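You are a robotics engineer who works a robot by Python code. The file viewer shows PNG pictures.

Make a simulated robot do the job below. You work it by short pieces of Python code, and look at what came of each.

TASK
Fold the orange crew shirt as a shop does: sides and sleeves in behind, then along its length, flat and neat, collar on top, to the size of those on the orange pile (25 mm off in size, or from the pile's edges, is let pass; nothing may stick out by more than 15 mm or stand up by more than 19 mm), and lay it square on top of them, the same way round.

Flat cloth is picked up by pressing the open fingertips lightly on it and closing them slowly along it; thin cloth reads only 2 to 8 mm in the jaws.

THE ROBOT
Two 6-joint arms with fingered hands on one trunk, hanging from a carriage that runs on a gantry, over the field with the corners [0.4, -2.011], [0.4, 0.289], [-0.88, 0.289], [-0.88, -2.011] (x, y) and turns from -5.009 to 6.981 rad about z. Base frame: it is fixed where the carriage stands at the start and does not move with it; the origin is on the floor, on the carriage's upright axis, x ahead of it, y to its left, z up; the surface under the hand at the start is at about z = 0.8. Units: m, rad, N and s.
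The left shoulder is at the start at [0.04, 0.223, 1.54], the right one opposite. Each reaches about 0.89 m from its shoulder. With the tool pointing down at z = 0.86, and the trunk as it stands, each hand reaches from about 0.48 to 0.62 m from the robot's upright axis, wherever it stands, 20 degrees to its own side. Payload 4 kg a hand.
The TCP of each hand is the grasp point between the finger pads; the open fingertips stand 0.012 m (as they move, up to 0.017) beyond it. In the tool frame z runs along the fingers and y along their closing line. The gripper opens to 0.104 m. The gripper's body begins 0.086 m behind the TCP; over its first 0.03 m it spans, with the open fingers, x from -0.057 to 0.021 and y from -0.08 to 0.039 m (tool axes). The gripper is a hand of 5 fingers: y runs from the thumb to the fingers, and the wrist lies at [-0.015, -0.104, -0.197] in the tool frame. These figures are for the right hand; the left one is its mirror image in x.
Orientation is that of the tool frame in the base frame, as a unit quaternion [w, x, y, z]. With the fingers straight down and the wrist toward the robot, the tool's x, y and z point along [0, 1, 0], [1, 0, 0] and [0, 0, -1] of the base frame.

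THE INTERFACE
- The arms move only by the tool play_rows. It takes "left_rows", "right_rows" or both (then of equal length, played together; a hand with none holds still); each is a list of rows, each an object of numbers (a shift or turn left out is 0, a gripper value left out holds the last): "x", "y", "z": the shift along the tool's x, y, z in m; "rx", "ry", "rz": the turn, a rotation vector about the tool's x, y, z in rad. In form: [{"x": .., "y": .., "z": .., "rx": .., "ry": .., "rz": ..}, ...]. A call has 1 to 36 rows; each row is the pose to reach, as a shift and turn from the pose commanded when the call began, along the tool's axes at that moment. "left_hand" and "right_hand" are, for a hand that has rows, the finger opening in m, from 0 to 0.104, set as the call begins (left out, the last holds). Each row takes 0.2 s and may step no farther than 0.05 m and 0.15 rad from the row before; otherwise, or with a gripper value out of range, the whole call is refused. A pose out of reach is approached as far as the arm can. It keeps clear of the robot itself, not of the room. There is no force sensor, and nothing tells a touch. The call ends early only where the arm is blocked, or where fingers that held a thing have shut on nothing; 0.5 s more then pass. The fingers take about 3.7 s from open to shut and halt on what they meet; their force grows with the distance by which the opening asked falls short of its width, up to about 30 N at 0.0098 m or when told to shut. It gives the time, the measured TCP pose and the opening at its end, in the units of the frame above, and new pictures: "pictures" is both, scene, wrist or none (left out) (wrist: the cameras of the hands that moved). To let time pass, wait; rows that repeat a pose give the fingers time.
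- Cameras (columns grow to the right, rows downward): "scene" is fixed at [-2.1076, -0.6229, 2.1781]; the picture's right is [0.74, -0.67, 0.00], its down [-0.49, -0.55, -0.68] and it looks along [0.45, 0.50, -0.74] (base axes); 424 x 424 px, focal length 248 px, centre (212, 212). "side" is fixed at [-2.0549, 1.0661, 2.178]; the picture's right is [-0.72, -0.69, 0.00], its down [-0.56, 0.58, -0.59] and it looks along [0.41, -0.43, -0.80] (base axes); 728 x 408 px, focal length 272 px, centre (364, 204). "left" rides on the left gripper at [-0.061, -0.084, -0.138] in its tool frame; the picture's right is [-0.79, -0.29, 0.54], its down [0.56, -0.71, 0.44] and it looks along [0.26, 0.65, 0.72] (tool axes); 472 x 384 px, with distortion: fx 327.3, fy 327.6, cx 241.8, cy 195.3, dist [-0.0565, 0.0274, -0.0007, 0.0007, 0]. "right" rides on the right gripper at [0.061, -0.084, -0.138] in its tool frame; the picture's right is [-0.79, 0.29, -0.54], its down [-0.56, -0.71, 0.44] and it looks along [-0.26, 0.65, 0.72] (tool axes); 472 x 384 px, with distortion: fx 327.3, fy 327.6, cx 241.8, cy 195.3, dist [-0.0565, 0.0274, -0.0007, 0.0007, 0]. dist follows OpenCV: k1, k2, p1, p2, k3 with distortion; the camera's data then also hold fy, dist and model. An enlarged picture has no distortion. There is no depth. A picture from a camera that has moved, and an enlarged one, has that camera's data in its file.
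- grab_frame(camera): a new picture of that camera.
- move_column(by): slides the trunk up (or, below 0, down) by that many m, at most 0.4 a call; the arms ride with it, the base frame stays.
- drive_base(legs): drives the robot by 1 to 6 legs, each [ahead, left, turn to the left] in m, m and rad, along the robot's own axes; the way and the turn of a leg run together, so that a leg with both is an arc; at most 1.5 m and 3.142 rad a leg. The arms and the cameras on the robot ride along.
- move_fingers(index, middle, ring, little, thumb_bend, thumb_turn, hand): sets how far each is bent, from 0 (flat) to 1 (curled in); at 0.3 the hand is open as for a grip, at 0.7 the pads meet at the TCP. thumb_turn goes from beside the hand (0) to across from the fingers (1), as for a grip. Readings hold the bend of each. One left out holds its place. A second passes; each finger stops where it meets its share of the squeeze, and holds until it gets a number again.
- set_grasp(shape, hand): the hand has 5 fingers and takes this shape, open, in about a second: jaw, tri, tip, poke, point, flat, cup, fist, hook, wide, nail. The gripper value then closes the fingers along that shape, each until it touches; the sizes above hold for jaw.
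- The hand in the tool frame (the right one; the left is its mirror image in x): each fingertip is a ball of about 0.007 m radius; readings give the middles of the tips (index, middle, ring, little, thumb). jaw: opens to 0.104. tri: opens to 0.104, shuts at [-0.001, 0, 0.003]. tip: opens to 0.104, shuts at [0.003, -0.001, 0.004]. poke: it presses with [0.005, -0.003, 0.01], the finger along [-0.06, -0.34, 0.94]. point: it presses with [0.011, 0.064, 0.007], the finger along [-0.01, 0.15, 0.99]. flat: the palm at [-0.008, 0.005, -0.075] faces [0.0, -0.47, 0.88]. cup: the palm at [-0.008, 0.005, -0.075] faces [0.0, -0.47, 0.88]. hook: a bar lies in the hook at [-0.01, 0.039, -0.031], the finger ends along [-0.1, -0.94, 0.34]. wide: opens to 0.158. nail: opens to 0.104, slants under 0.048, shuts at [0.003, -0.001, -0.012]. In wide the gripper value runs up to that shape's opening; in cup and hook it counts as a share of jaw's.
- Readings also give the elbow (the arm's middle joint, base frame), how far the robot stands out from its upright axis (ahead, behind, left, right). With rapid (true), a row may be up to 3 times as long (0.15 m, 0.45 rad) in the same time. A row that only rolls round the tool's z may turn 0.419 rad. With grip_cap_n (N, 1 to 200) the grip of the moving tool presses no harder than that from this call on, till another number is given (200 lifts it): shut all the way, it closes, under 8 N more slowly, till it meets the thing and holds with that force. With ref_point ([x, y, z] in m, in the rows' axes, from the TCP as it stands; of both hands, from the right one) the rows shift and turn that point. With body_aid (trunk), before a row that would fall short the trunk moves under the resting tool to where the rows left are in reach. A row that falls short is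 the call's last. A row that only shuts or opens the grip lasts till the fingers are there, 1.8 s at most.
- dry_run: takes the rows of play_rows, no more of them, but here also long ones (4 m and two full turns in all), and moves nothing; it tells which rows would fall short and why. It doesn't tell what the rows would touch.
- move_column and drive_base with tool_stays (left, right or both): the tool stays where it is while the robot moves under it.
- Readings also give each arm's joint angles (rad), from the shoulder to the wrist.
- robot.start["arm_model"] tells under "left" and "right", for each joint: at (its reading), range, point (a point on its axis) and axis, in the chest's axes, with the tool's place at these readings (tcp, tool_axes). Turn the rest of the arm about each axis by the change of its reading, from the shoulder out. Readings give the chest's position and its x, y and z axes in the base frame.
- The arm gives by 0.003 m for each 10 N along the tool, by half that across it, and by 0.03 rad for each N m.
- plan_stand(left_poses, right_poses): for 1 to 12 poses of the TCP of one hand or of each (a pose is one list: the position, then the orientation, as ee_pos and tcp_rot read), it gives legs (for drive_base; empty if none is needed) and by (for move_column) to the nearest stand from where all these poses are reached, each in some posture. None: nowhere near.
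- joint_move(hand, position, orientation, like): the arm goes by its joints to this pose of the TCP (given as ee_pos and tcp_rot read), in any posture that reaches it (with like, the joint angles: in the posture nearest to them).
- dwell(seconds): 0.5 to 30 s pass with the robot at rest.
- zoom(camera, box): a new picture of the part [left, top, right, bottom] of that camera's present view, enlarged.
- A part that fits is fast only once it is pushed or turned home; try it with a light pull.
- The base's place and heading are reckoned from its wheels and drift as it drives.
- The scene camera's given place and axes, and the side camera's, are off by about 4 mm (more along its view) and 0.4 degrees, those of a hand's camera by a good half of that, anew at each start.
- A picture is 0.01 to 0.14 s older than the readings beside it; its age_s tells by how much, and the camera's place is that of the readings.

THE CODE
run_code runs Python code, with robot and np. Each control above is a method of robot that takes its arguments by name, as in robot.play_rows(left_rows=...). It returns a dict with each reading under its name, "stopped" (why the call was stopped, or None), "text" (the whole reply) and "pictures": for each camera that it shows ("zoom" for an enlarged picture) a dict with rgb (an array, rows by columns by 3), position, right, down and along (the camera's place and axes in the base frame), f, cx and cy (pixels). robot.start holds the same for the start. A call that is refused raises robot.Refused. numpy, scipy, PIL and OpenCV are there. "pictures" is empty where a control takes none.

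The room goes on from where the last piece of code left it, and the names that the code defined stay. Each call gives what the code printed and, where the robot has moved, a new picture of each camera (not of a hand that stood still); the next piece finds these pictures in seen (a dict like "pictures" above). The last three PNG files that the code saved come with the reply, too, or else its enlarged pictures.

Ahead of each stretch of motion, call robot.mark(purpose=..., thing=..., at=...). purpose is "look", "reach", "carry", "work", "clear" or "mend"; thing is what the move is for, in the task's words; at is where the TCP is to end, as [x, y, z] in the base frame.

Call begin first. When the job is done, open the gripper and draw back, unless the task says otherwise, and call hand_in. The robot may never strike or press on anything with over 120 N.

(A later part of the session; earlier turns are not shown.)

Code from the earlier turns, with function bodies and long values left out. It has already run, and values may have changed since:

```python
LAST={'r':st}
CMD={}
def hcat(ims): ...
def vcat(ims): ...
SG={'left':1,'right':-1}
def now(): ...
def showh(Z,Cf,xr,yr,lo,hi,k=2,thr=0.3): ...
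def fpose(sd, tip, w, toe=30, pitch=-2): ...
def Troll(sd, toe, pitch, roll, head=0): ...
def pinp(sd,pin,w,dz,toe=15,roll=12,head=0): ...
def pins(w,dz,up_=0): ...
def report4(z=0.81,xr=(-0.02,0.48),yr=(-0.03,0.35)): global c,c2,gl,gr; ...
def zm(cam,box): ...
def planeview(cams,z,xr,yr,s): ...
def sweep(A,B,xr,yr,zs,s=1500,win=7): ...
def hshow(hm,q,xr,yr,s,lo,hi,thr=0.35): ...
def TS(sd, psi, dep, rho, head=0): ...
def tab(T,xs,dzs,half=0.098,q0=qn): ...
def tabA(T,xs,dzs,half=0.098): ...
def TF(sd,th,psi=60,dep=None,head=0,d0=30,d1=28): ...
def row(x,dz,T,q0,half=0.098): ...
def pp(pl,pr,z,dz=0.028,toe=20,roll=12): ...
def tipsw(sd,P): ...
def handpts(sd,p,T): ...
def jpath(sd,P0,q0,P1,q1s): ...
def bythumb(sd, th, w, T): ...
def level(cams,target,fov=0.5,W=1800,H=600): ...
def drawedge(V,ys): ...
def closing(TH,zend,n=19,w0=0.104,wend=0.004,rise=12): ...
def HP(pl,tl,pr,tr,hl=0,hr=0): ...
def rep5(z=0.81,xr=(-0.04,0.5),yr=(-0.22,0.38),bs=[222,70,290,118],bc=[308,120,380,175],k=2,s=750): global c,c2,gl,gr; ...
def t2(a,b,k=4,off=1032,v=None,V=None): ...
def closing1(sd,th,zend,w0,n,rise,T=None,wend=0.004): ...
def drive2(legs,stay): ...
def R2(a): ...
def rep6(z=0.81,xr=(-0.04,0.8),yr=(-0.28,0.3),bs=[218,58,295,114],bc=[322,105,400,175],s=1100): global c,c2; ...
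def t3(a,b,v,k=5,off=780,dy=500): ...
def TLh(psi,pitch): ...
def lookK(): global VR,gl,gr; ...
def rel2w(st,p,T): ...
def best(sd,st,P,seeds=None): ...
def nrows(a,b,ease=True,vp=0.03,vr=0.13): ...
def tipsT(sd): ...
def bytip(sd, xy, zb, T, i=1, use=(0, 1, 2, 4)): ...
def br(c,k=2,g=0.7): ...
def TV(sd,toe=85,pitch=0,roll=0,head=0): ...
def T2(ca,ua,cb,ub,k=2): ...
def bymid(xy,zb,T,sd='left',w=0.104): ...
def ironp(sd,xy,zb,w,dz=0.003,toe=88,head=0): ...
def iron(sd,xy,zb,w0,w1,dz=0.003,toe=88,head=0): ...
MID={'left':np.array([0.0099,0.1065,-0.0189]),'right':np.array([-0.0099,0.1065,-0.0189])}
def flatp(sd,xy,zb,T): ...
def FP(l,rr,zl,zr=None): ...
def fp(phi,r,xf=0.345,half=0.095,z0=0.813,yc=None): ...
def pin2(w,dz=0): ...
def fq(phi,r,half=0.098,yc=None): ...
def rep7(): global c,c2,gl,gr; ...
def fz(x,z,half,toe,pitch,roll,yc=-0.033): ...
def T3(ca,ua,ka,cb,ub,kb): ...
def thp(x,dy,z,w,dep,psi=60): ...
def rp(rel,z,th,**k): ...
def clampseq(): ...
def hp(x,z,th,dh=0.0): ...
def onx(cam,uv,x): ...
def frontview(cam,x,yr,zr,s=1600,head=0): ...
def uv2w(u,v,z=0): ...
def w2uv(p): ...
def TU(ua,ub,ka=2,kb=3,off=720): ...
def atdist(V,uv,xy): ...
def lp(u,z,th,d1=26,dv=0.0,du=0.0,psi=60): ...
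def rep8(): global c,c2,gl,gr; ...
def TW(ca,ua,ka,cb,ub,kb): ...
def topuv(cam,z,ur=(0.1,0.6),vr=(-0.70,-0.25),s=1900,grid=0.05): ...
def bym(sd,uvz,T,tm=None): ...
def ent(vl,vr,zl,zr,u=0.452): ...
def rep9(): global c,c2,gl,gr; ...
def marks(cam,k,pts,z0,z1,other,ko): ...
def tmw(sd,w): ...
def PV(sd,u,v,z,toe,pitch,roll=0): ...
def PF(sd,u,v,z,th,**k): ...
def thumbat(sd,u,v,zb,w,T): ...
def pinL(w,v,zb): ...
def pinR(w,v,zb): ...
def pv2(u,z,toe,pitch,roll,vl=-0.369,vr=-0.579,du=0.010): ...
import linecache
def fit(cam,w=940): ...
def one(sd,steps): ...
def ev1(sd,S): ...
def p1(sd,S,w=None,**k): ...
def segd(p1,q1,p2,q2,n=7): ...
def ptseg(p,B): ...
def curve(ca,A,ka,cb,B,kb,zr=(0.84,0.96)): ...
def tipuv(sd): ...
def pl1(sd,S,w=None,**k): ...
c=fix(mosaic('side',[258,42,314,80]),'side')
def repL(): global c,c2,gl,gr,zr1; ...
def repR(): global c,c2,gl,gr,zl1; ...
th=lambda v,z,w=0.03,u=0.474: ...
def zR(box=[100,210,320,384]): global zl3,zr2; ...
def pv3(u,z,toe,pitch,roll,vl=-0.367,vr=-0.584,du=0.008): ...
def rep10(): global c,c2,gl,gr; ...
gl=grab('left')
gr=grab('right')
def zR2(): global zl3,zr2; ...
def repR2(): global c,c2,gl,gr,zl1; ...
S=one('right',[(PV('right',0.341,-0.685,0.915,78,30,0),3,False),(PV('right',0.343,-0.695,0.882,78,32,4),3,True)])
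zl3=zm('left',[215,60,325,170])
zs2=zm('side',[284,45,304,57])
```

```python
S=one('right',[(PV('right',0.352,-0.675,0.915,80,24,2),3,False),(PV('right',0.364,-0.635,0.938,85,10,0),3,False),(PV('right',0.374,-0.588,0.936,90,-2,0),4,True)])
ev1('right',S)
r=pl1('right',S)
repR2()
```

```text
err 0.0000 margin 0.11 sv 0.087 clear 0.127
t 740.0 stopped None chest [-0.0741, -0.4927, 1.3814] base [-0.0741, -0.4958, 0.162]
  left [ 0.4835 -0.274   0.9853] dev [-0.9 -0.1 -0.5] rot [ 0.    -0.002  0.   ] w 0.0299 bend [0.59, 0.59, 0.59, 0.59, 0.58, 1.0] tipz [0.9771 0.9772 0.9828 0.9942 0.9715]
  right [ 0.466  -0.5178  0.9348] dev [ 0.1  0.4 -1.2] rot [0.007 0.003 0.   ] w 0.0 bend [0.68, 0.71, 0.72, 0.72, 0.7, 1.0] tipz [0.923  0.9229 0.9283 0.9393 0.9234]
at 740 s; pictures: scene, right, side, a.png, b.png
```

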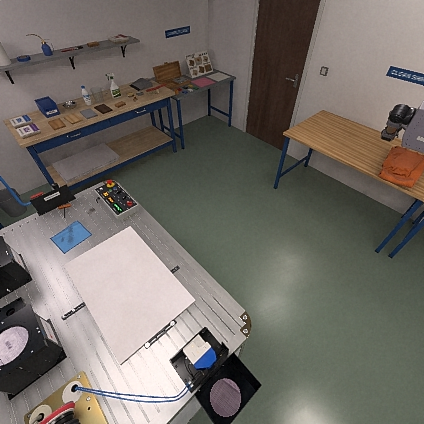

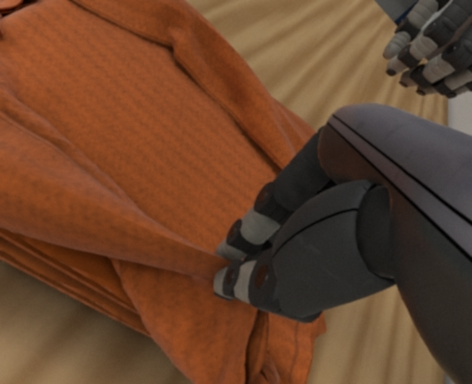

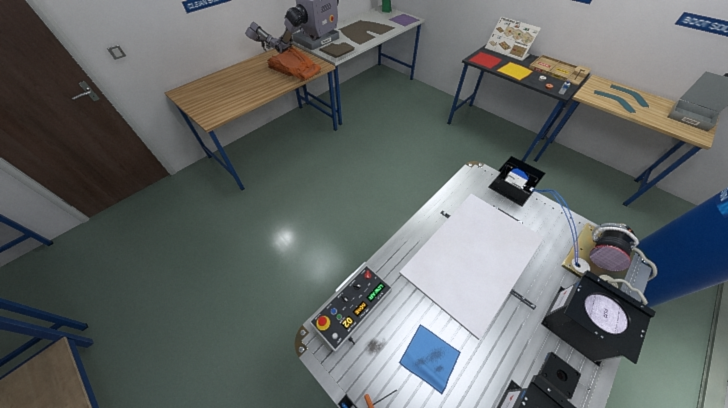

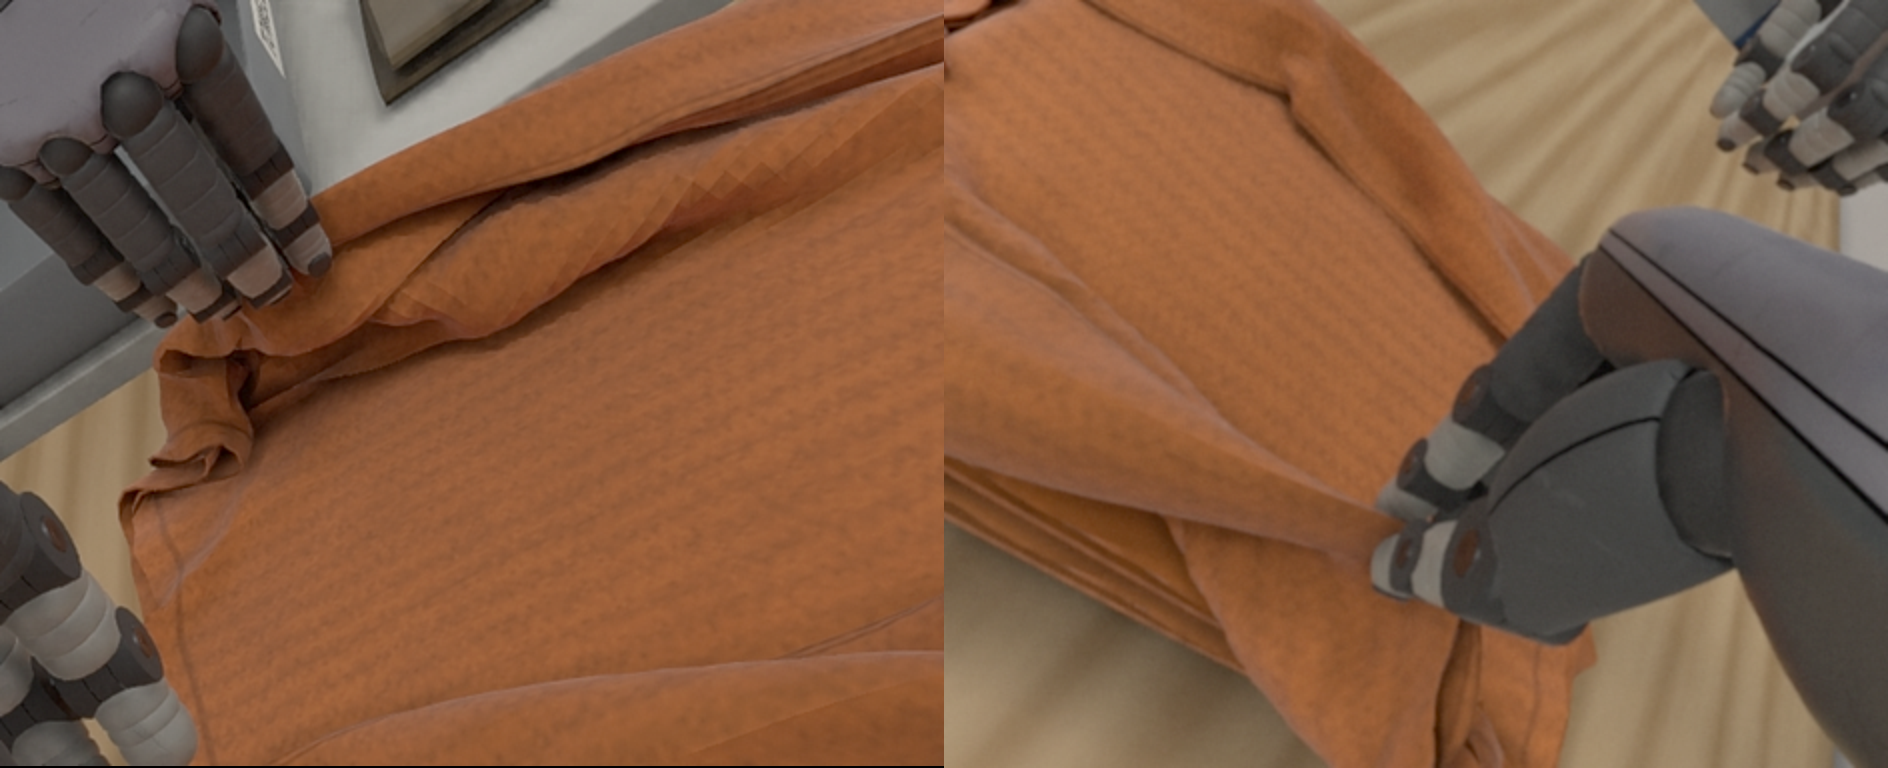

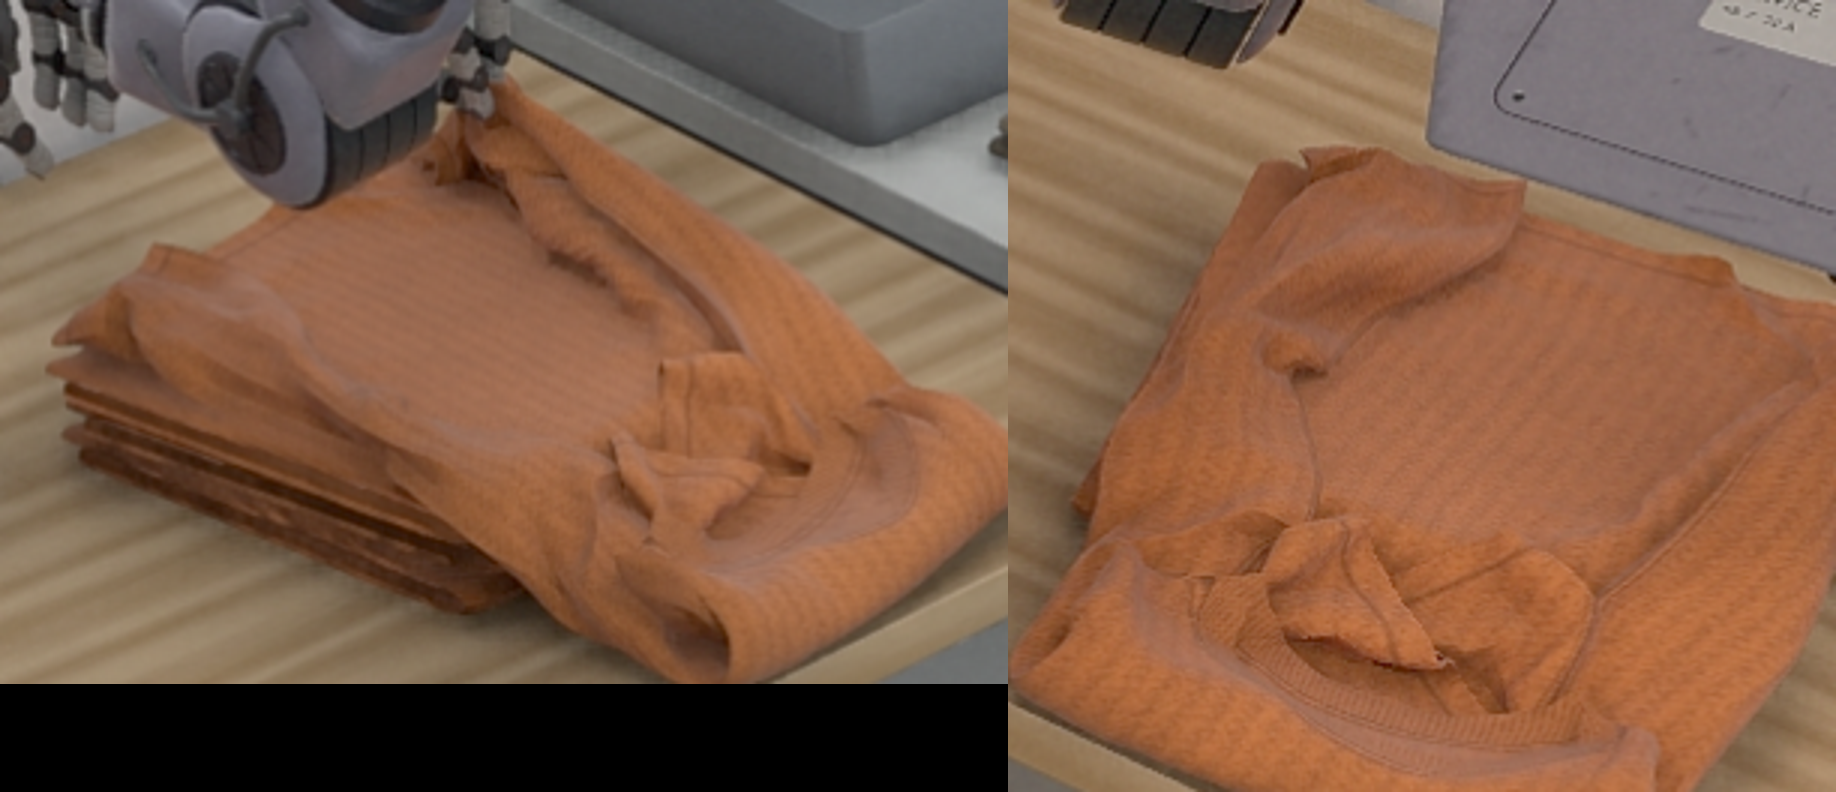

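```python
zb_r=zm('right',[120,0,330,170]);zb_s=zm('side',[264,54,296,72]);zb_c=zm('scene',[386,142,410,166])
Tp=Troll('left',88,-3,2,9.5)
def fing(sd,u,v,zb,T):
    W=tipsT(sd)[:3]@T.T;m=W[1];p=uv2w(u,v,0);return (np.array([p[0]-m[0],p[1]-m[1],zb+0.007-W[:,2].min()]),T)
print((tipsT('left')@Tp.T).round(4))
S=one('left',[(fing('left',0.40,-0.366,0.90,Tp),4,False),(fing('left',0.40,-0.366,0.872,Tp),2,False),(fing('left',0.40,-0.366,0.860,Tp),2,True)])
ev1('left',S)
hcat([br(zb_r,2),br(zb_c,2)]).save('a.png');br(zb_s,2).save('b.png')
```

```text
[[-0.0032 -0.0219 -0.0051]
 [ 0.0141 -0.0177 -0.0059]
 [ 0.0314 -0.0148 -0.0015]
 [ 0.0518 -0.0127  0.0086]
 [-0.0042  0.0215 -0.0024]]
err 0.0001 margin 0.11 sv 0.097 clear 0.116
at 740 s; pictures: a.png, b.png
```

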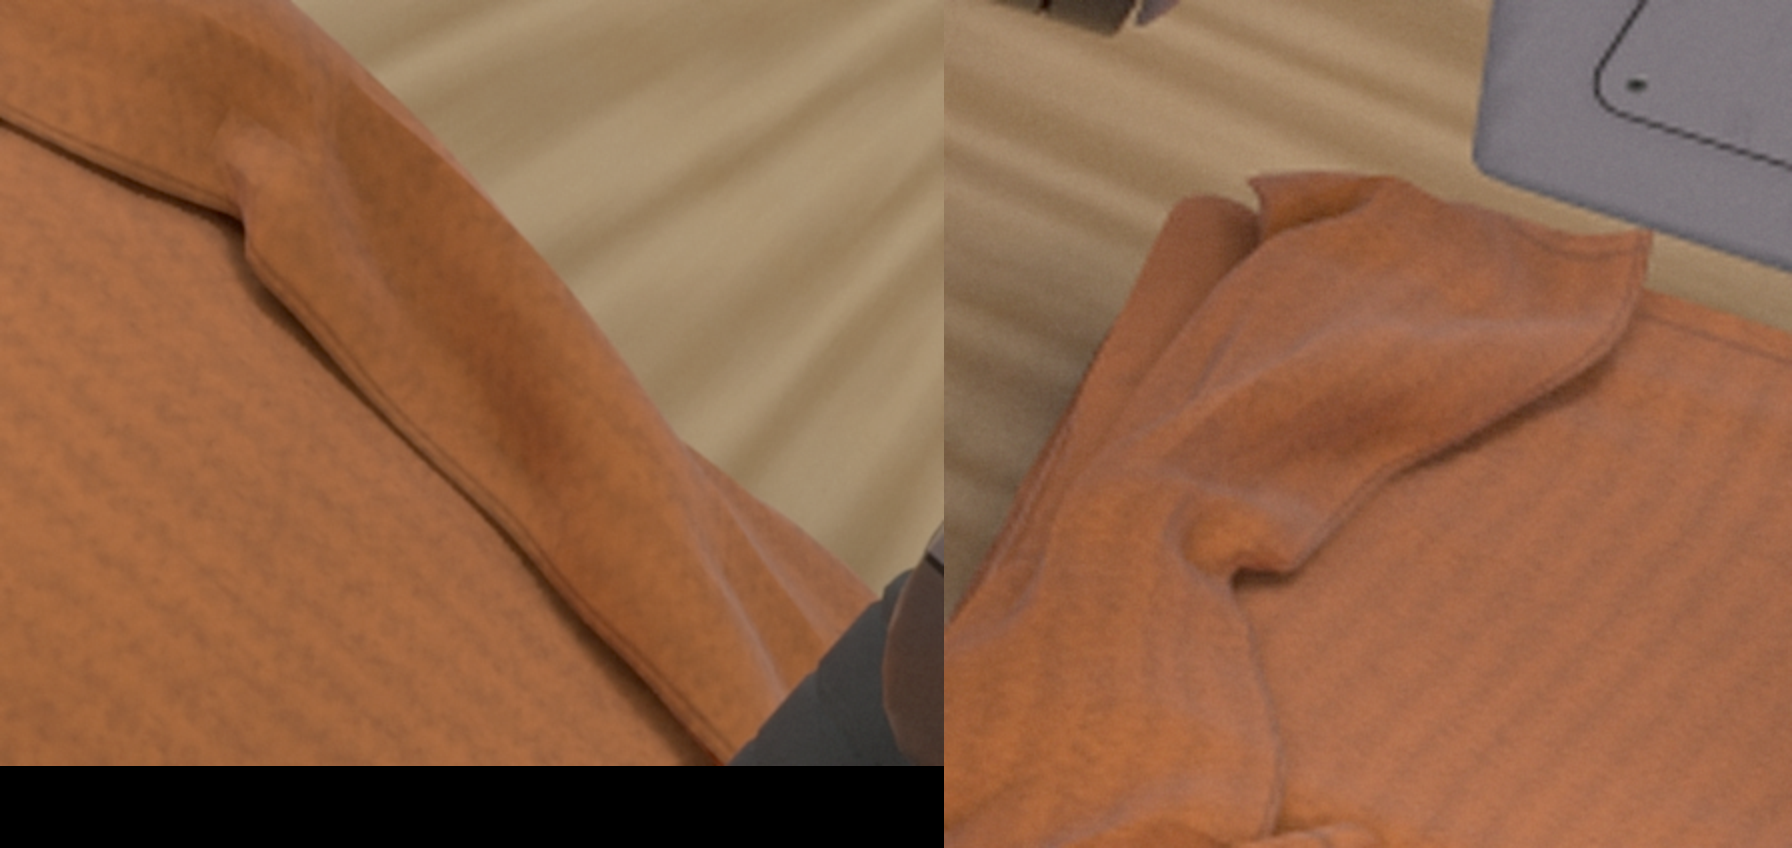

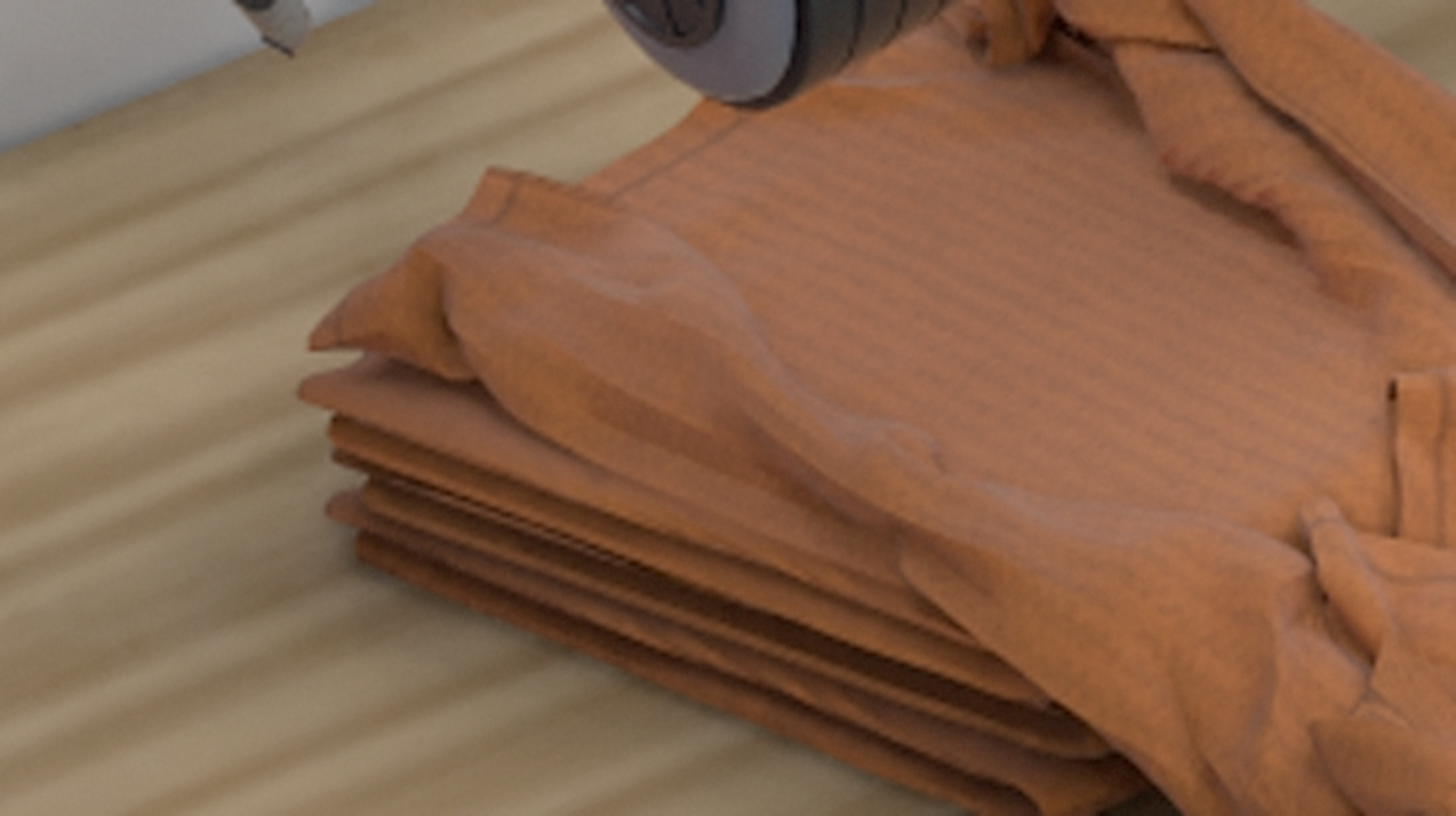

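```python
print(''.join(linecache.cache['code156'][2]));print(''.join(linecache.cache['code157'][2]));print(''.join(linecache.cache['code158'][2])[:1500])
FT={'left':np.array([[-0.016,0.103,-0.021],[0.0099,0.1065,-0.0189],[0.034,0.103,-0.021]])}
for toe in (0,10,20,30):
  for pit in (14,20):
    T=Troll('left',toe,pit,0,9.5);P=(uv2w(0.46,-0.385,0.869)-T@MID['left'],T)
    S=one('left',[((P[0]+[0,0,0.04],T),12,False),(P,3,True)])
    print(toe,pit,w2uv(P[0]).round(3),'cam',w2uv(P[0]+T@[-0.061,-0.084,-0.138]).round(3),'wr',w2uv(P[0]+T@[0.015,-0.104,-0.197]).round(3),'palm',w2uv(P[0]+T@[0.008,0.005,-0.075]).round(3),end=' ');ev1('left',S)
```

```text
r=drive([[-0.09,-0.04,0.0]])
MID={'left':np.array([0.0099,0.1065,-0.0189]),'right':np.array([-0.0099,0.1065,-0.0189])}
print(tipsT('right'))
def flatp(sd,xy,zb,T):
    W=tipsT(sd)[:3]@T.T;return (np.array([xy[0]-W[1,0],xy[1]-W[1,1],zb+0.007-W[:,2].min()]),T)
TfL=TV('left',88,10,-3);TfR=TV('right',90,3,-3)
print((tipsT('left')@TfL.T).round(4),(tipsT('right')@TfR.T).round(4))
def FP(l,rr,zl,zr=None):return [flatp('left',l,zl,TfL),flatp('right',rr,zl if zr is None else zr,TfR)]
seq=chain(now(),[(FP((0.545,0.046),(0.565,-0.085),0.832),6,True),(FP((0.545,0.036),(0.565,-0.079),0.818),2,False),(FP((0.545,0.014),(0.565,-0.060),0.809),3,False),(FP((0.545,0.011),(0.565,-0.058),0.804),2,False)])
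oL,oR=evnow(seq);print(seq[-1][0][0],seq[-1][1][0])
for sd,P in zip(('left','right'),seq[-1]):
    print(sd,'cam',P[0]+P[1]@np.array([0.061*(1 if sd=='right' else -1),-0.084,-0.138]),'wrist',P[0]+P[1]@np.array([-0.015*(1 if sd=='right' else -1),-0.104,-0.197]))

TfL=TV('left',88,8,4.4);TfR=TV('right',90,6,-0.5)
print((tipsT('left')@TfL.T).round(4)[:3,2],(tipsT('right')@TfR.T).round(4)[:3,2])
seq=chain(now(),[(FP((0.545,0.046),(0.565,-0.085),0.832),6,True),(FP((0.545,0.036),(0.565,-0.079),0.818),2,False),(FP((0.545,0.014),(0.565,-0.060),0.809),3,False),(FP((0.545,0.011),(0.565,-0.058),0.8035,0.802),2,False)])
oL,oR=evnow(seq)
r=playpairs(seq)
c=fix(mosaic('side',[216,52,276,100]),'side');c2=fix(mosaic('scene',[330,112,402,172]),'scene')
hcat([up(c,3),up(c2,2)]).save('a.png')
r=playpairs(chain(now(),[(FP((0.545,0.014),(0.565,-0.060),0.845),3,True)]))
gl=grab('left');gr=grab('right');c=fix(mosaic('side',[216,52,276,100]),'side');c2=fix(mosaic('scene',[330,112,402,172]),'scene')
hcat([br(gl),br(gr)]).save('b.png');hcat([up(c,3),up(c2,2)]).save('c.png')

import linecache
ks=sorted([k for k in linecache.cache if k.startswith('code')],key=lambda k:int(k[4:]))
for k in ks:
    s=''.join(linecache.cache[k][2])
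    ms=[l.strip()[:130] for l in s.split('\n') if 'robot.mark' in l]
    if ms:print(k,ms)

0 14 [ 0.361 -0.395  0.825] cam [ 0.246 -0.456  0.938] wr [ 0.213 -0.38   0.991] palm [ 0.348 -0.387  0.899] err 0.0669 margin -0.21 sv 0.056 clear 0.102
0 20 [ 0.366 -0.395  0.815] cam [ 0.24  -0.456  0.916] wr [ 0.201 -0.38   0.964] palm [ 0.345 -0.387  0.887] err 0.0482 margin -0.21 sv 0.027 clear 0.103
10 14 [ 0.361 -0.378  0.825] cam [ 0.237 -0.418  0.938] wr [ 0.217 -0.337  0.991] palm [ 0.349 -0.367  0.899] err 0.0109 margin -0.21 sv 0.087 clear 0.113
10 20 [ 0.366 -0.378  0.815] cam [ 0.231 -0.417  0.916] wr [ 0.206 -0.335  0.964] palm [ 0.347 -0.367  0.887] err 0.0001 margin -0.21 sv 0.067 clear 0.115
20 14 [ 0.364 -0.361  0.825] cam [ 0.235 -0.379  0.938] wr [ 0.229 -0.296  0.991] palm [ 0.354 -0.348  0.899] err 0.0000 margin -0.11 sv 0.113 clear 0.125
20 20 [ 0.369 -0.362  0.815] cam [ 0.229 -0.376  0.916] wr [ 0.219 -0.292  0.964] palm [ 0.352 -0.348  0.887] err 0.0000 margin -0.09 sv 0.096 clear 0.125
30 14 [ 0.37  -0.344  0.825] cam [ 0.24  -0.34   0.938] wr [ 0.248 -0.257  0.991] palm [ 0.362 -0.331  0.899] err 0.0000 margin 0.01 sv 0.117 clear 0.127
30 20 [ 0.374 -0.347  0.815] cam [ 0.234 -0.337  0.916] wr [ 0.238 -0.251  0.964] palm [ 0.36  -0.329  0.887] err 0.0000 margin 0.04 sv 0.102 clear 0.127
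at 740 s; pictures: none, as the robot has not moved
```

```python
robot.mark(purpose='work',thing='orange crew shirt: left flap (press it flat)',at=[float(x) for x in uv2w(0.39,-0.35,0.83)])
r=robot.set_grasp(shape='flat',hand='left');LAST['r']=r
print(tipsT('left'))
for ro in (0,2,4):
    T=Troll('left',85,28,ro,9.5);print(ro,(tipsT('left')@T.T).round(4)[:,2])
TPL=Troll('left',85,28,2,9.5)
S=one('left',[(fing('left',0.39,-0.44,0.93,TPL),6,False),(fing('left',0.39,-0.44,0.88,TPL),3,False),(fing('left',0.39,-0.44,0.861,TPL),3,True)])
ev1('left',S)
P=S[-1];print(w2uv(P[0]).round(3),'cam',w2uv(P[0]+P[1]@[-0.061,-0.084,-0.138]).round(3),'wr',w2uv(P[0]+P[1]@[0.015,-0.104,-0.197]).round(3),'palm',w2uv(P[0]+P[1]@[0.008,0.005,-0.075]).round(3),np.array([w2uv(P[0]+P[1]@t) for t in tipsT('left')]).round(3))
```

```text
[[-0.0156  0.0924 -0.019 ]
 [ 0.0099  0.1033 -0.0165]
 [ 0.0349  0.0936 -0.0185]
 [ 0.0576  0.069  -0.0303]
 [-0.047   0.0521 -0.045 ]]
0 [0.0602 0.0631 0.0603 0.0591 0.0642]
2 [0.0606 0.0628 0.0592 0.0574 0.0656]
4 [0.0611 0.0624 0.0581 0.0555 0.067 ]
err 0.0021 margin 0.11 sv 0.000 clear 0.123
[ 0.372 -0.358  0.809] cam [ 0.304 -0.223  0.893] wr [ 0.378 -0.172  0.933] palm [ 0.38  -0.326  0.877] [[ 0.364 -0.431  0.869]
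 [ 0.39  -0.44   0.872]
 [ 0.414 -0.429  0.868]
 [ 0.435 -0.4    0.866]
 [ 0.329 -0.386  0.874]]
at 741 s; pictures: scene, left, side
```

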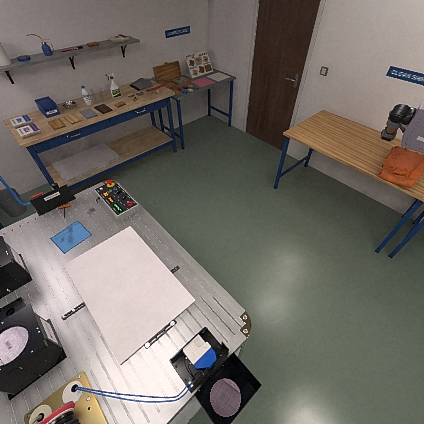

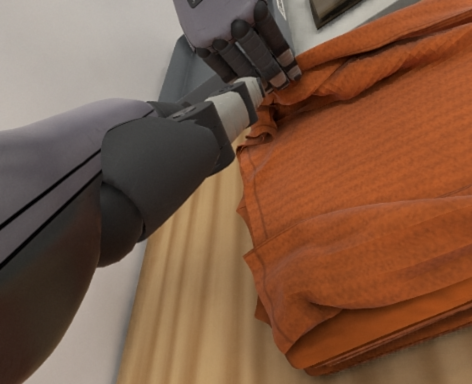

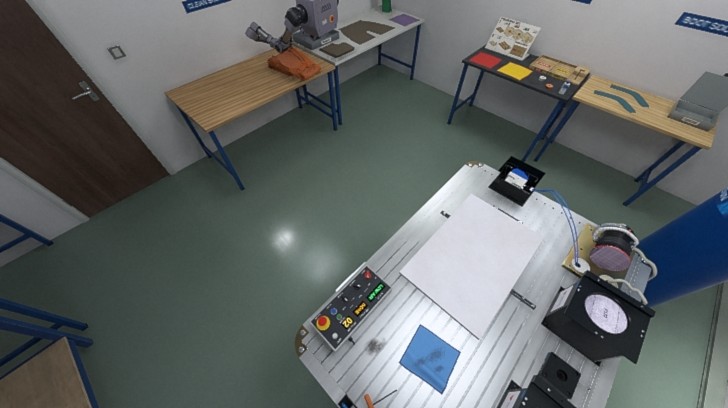

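```python
FTL=np.array([[-0.0156,0.095,-0.021],[0.0099,0.1065,-0.0189],[0.035,0.096,-0.0205]])
def fl(sd,u,v,zb,T):
    F=FTL*[SG[sd],1,1];W=F@T.T;m=W[1];p=uv2w(u,v,0);return (np.array([p[0]-m[0],p[1]-m[1],zb+0.007-W[:,2].min()]),T)
TPL=Troll('left',72,30,-1,9.5)
S=one('left',[(fl('left',0.405,-0.44,0.93,TPL),6,False),(fl('left',0.405,-0.44,0.88,TPL),3,False),(fl('left',0.405,-0.44,0.862,TPL),3,True)])
oL,oR=ev1('left',S)
P=S[-1];print(w2uv(P[0]).round(3),'cam',w2uv(P[0]+P[1]@[-0.061,-0.084,-0.138]).round(3),'wr',w2uv(P[0]+P[1]@[0.015,-0.104,-0.197]).round(3),'palm',w2uv(P[0]+P[1]@[0.008,0.005,-0.075]).round(3))
assert max(o[0] for o in oL)<0.001 and min(o[2] for o in oL)>0.035
r=pl1('left',S);print(tipuv('left'))
z1=zm('side',[264,54,296,72])
r=pl1('left',one('left',[(fl('left',0.405,-0.40,0.96,Troll('left',78,18,-1,9.5)),5,True)]))
za_r=zm('right',[120,0,330,170]);za_s=zm('side',[264,54,296,72]);za_c=zm('scene',[386,142,410,166])
hcat([br(za_r,2),br(za_c,2)]).save('a.png');vcat([br(z1,2),br(za_s,2)]).save('b.png')
```

```text
err 0.0000 margin 0.11 sv 0.066 clear 0.121
[ 0.37  -0.364  0.804] cam [ 0.266 -0.25   0.88 ] wr [ 0.323 -0.181  0.922] palm [ 0.366 -0.331  0.871]
t 743.8 stopped None chest [-0.074, -0.4927, 1.3814] base [-0.0741, -0.4958, 0.164]
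  left [ 0.426  -0.2983  0.8042] dev [ 0.6 -0.1  0.6] rot [-0.004 -0.006 -0.002] w 0.0 bend [0.0, 0.0, 0.0, 0.0, 0.7, 0.0] tipz [0.8671 0.8677 0.8681 0.8675 0.8654]
  right [ 0.4663 -0.518   0.9347] dev [ 0.4  0.2 -1.3] rot [ 0.003 -0.001  0.   ] w 0.0 bend [0.68, 0.71, 0.72, 0.72, 0.7, 1.0] tipz [0.9229 0.9229 0.9283 0.9393 0.9233]
[[ 0.3774 -0.4359  0.8741]
 [ 0.4048 -0.4393  0.8747]
 [ 0.4255 -0.4228  0.8751]
 [ 0.44   -0.3905  0.8745]
 [ 0.3387 -0.4013  0.8724]]
t 745.3 stopped None chest [-0.0741, -0.4927, 1.3813] base [-0.0741, -0.4958, 0.164]
  left [ 0.4206 -0.2422  0.9177] dev [-1.   0.2 -0.2] rot [ 0.003 -0.002 -0.001] w 0.0 bend [0.0, 0.0, 0.0, 0.0, 0.7, 0.0] tipz [0.9639 0.962  0.9643 0.9694 0.9719]
  right [ 0.4661 -0.5181  0.9347] dev [ 0.2  0.1 -1.3] rot [ 0.003 -0.001  0.   ] w 0.0 bend [0.68, 0.71, 0.72, 0.72, 0.7, 1.0] tipz [0.9229 0.9229 0.9283 0.9393 0.9233]
at 745 s; pictures: scene, left, side, a.png, b.png
```

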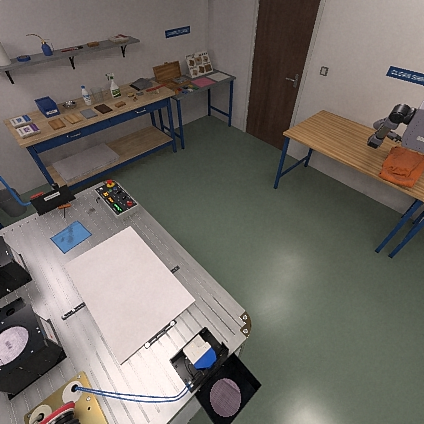

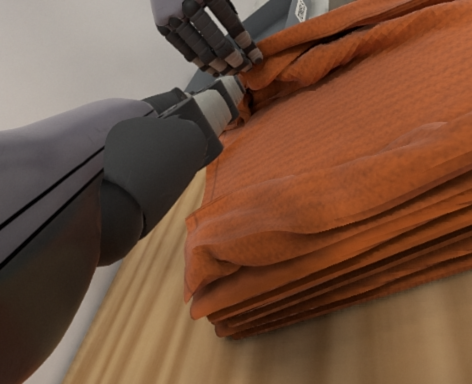

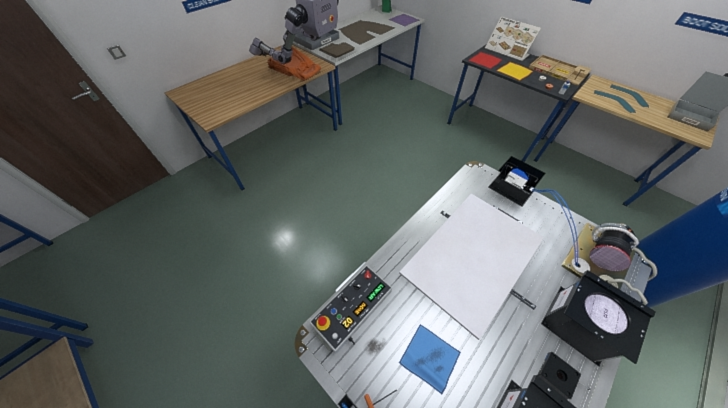

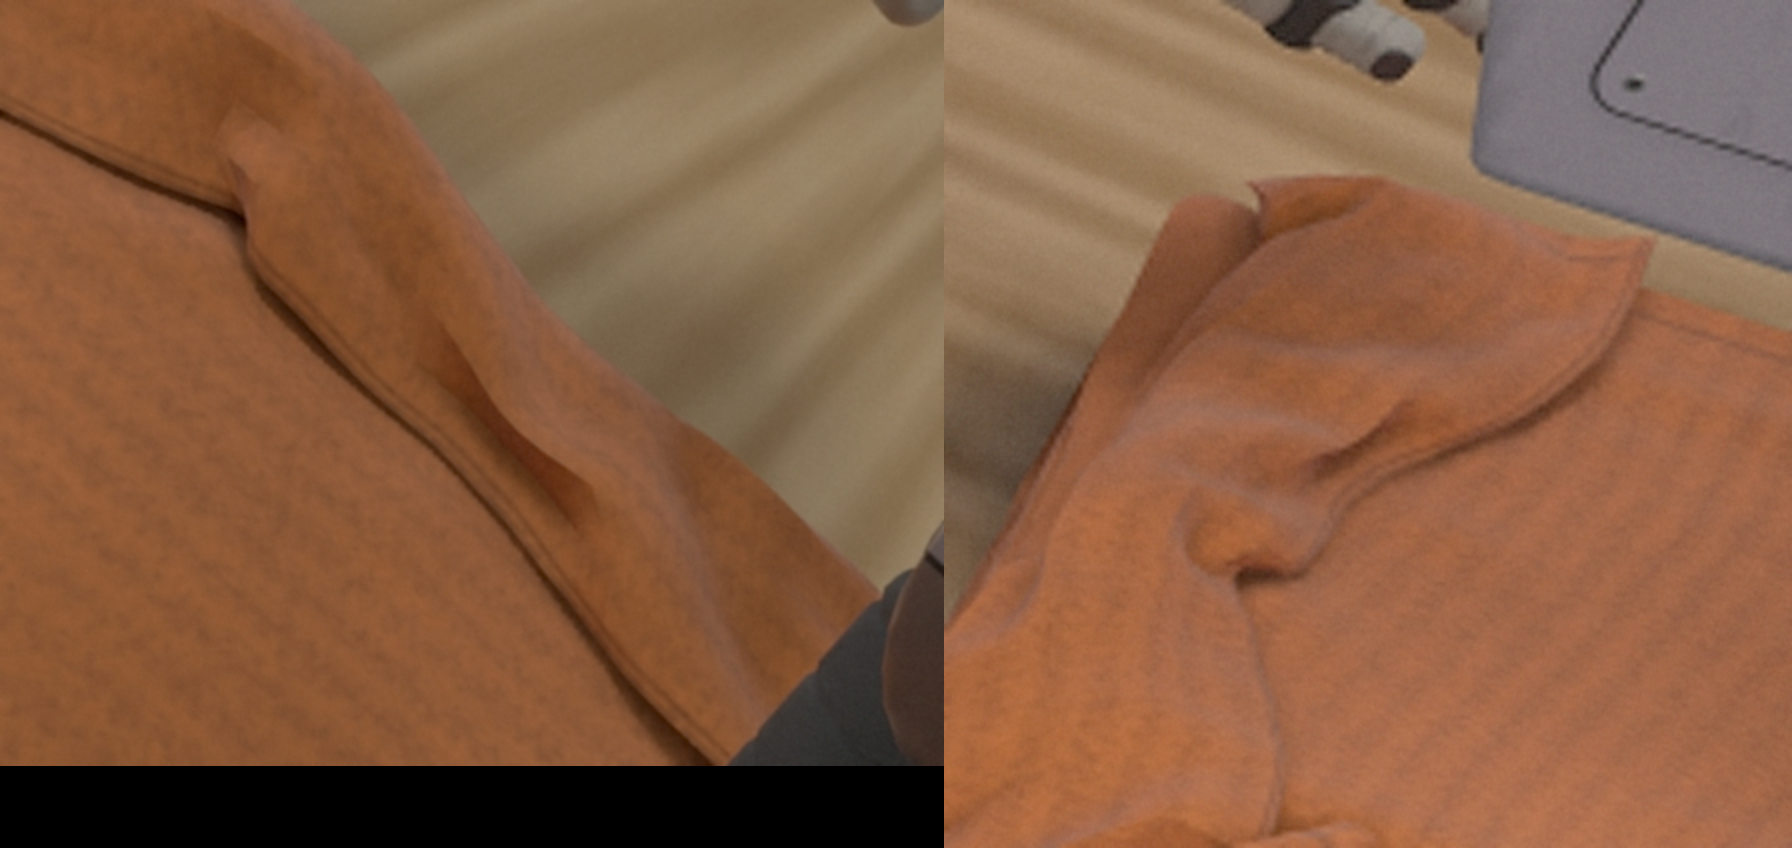

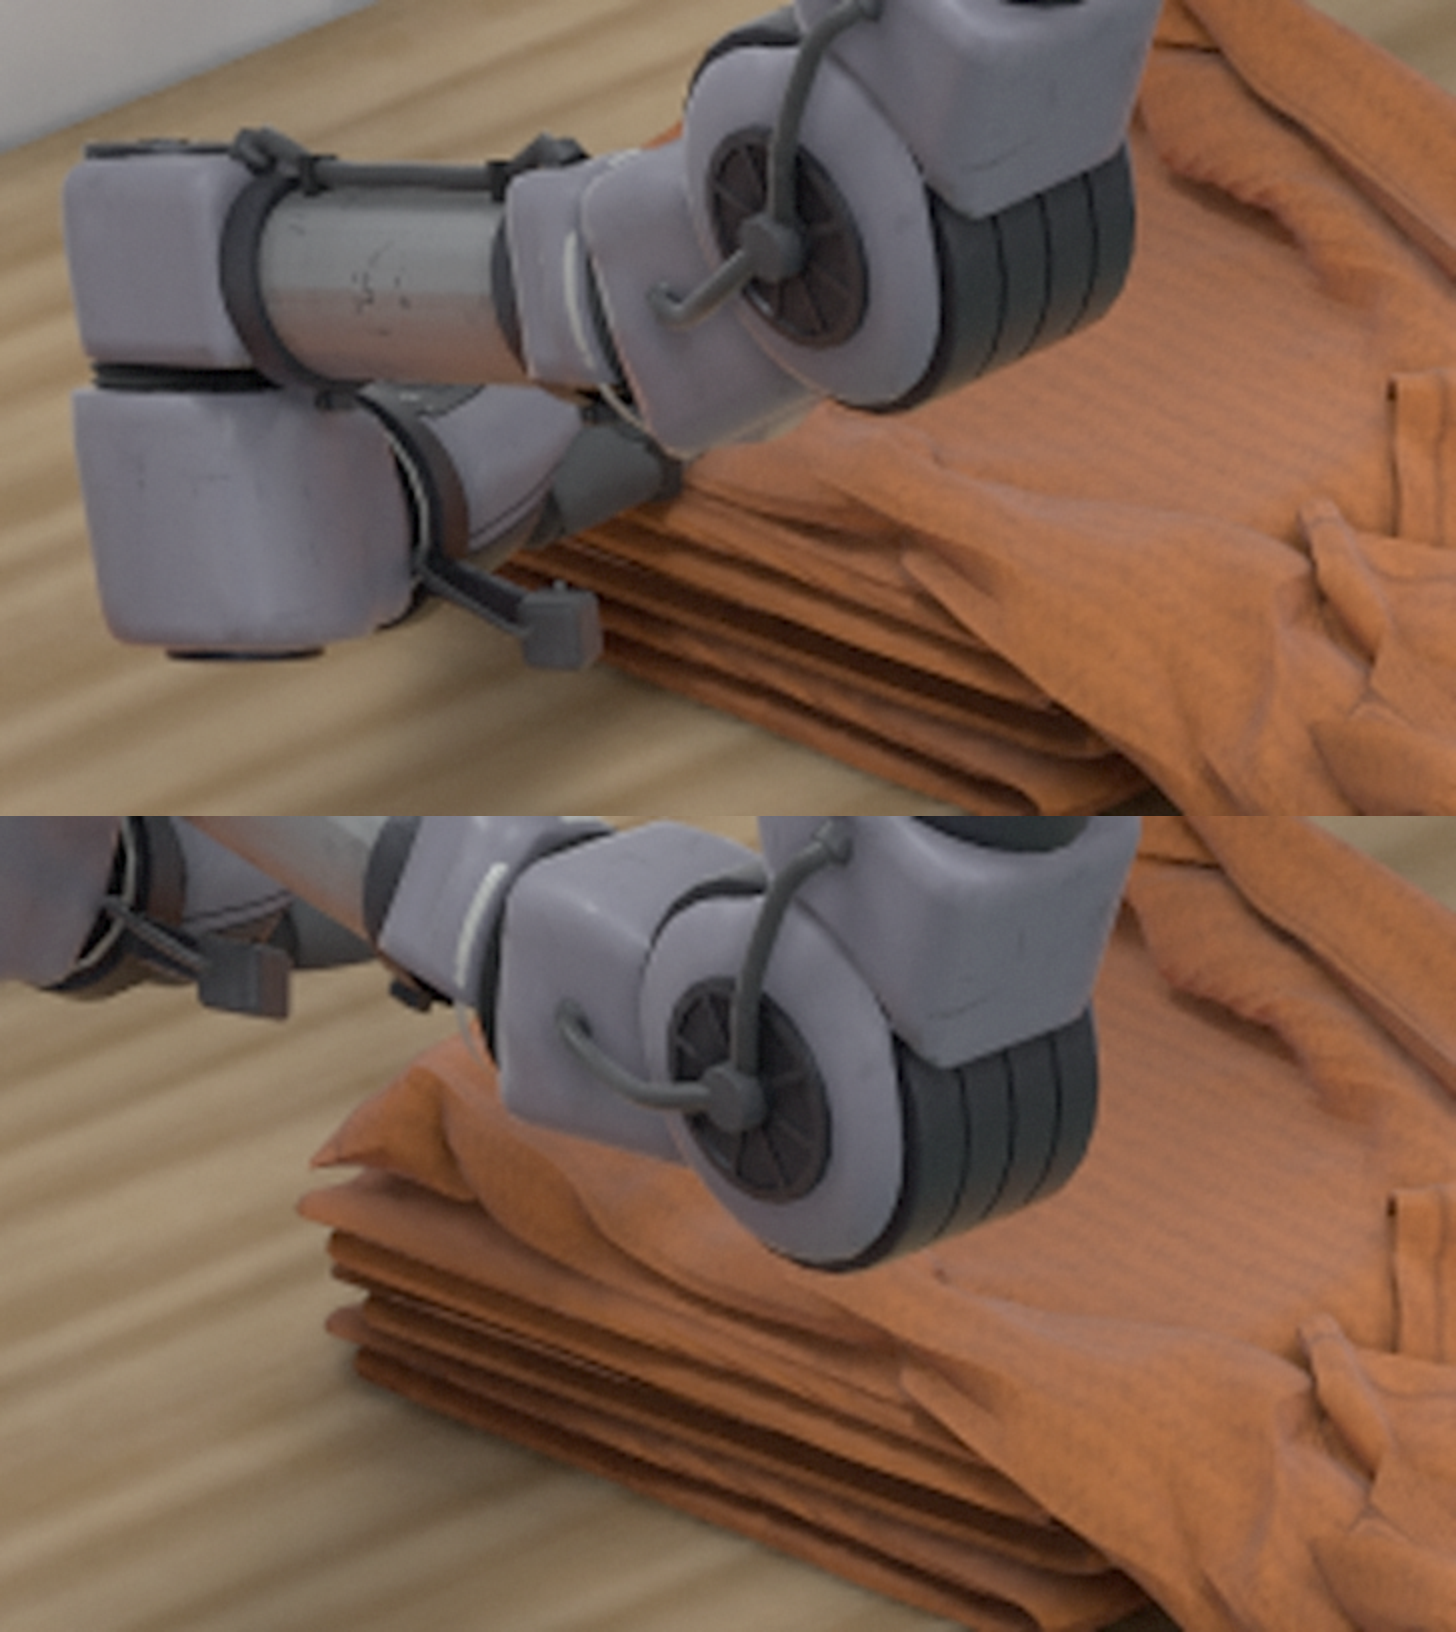

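```python
import linecache, time
repR2()
hcat([br(gl,2),br(gr,2)]).save('c.png')
print(w2uv(CMD['right'][0]),tipuv('right'))
```

```text
[ 0.374 -0.588  0.936] [[ 0.3684 -0.5842  0.9299]
 [ 0.3846 -0.5863  0.9299]
 [ 0.4004 -0.5874  0.9353]
 [ 0.4167 -0.5867  0.9463]
 [ 0.3743 -0.5979  0.9303]]
at 745 s; pictures: a.png, b.png, c.png
```

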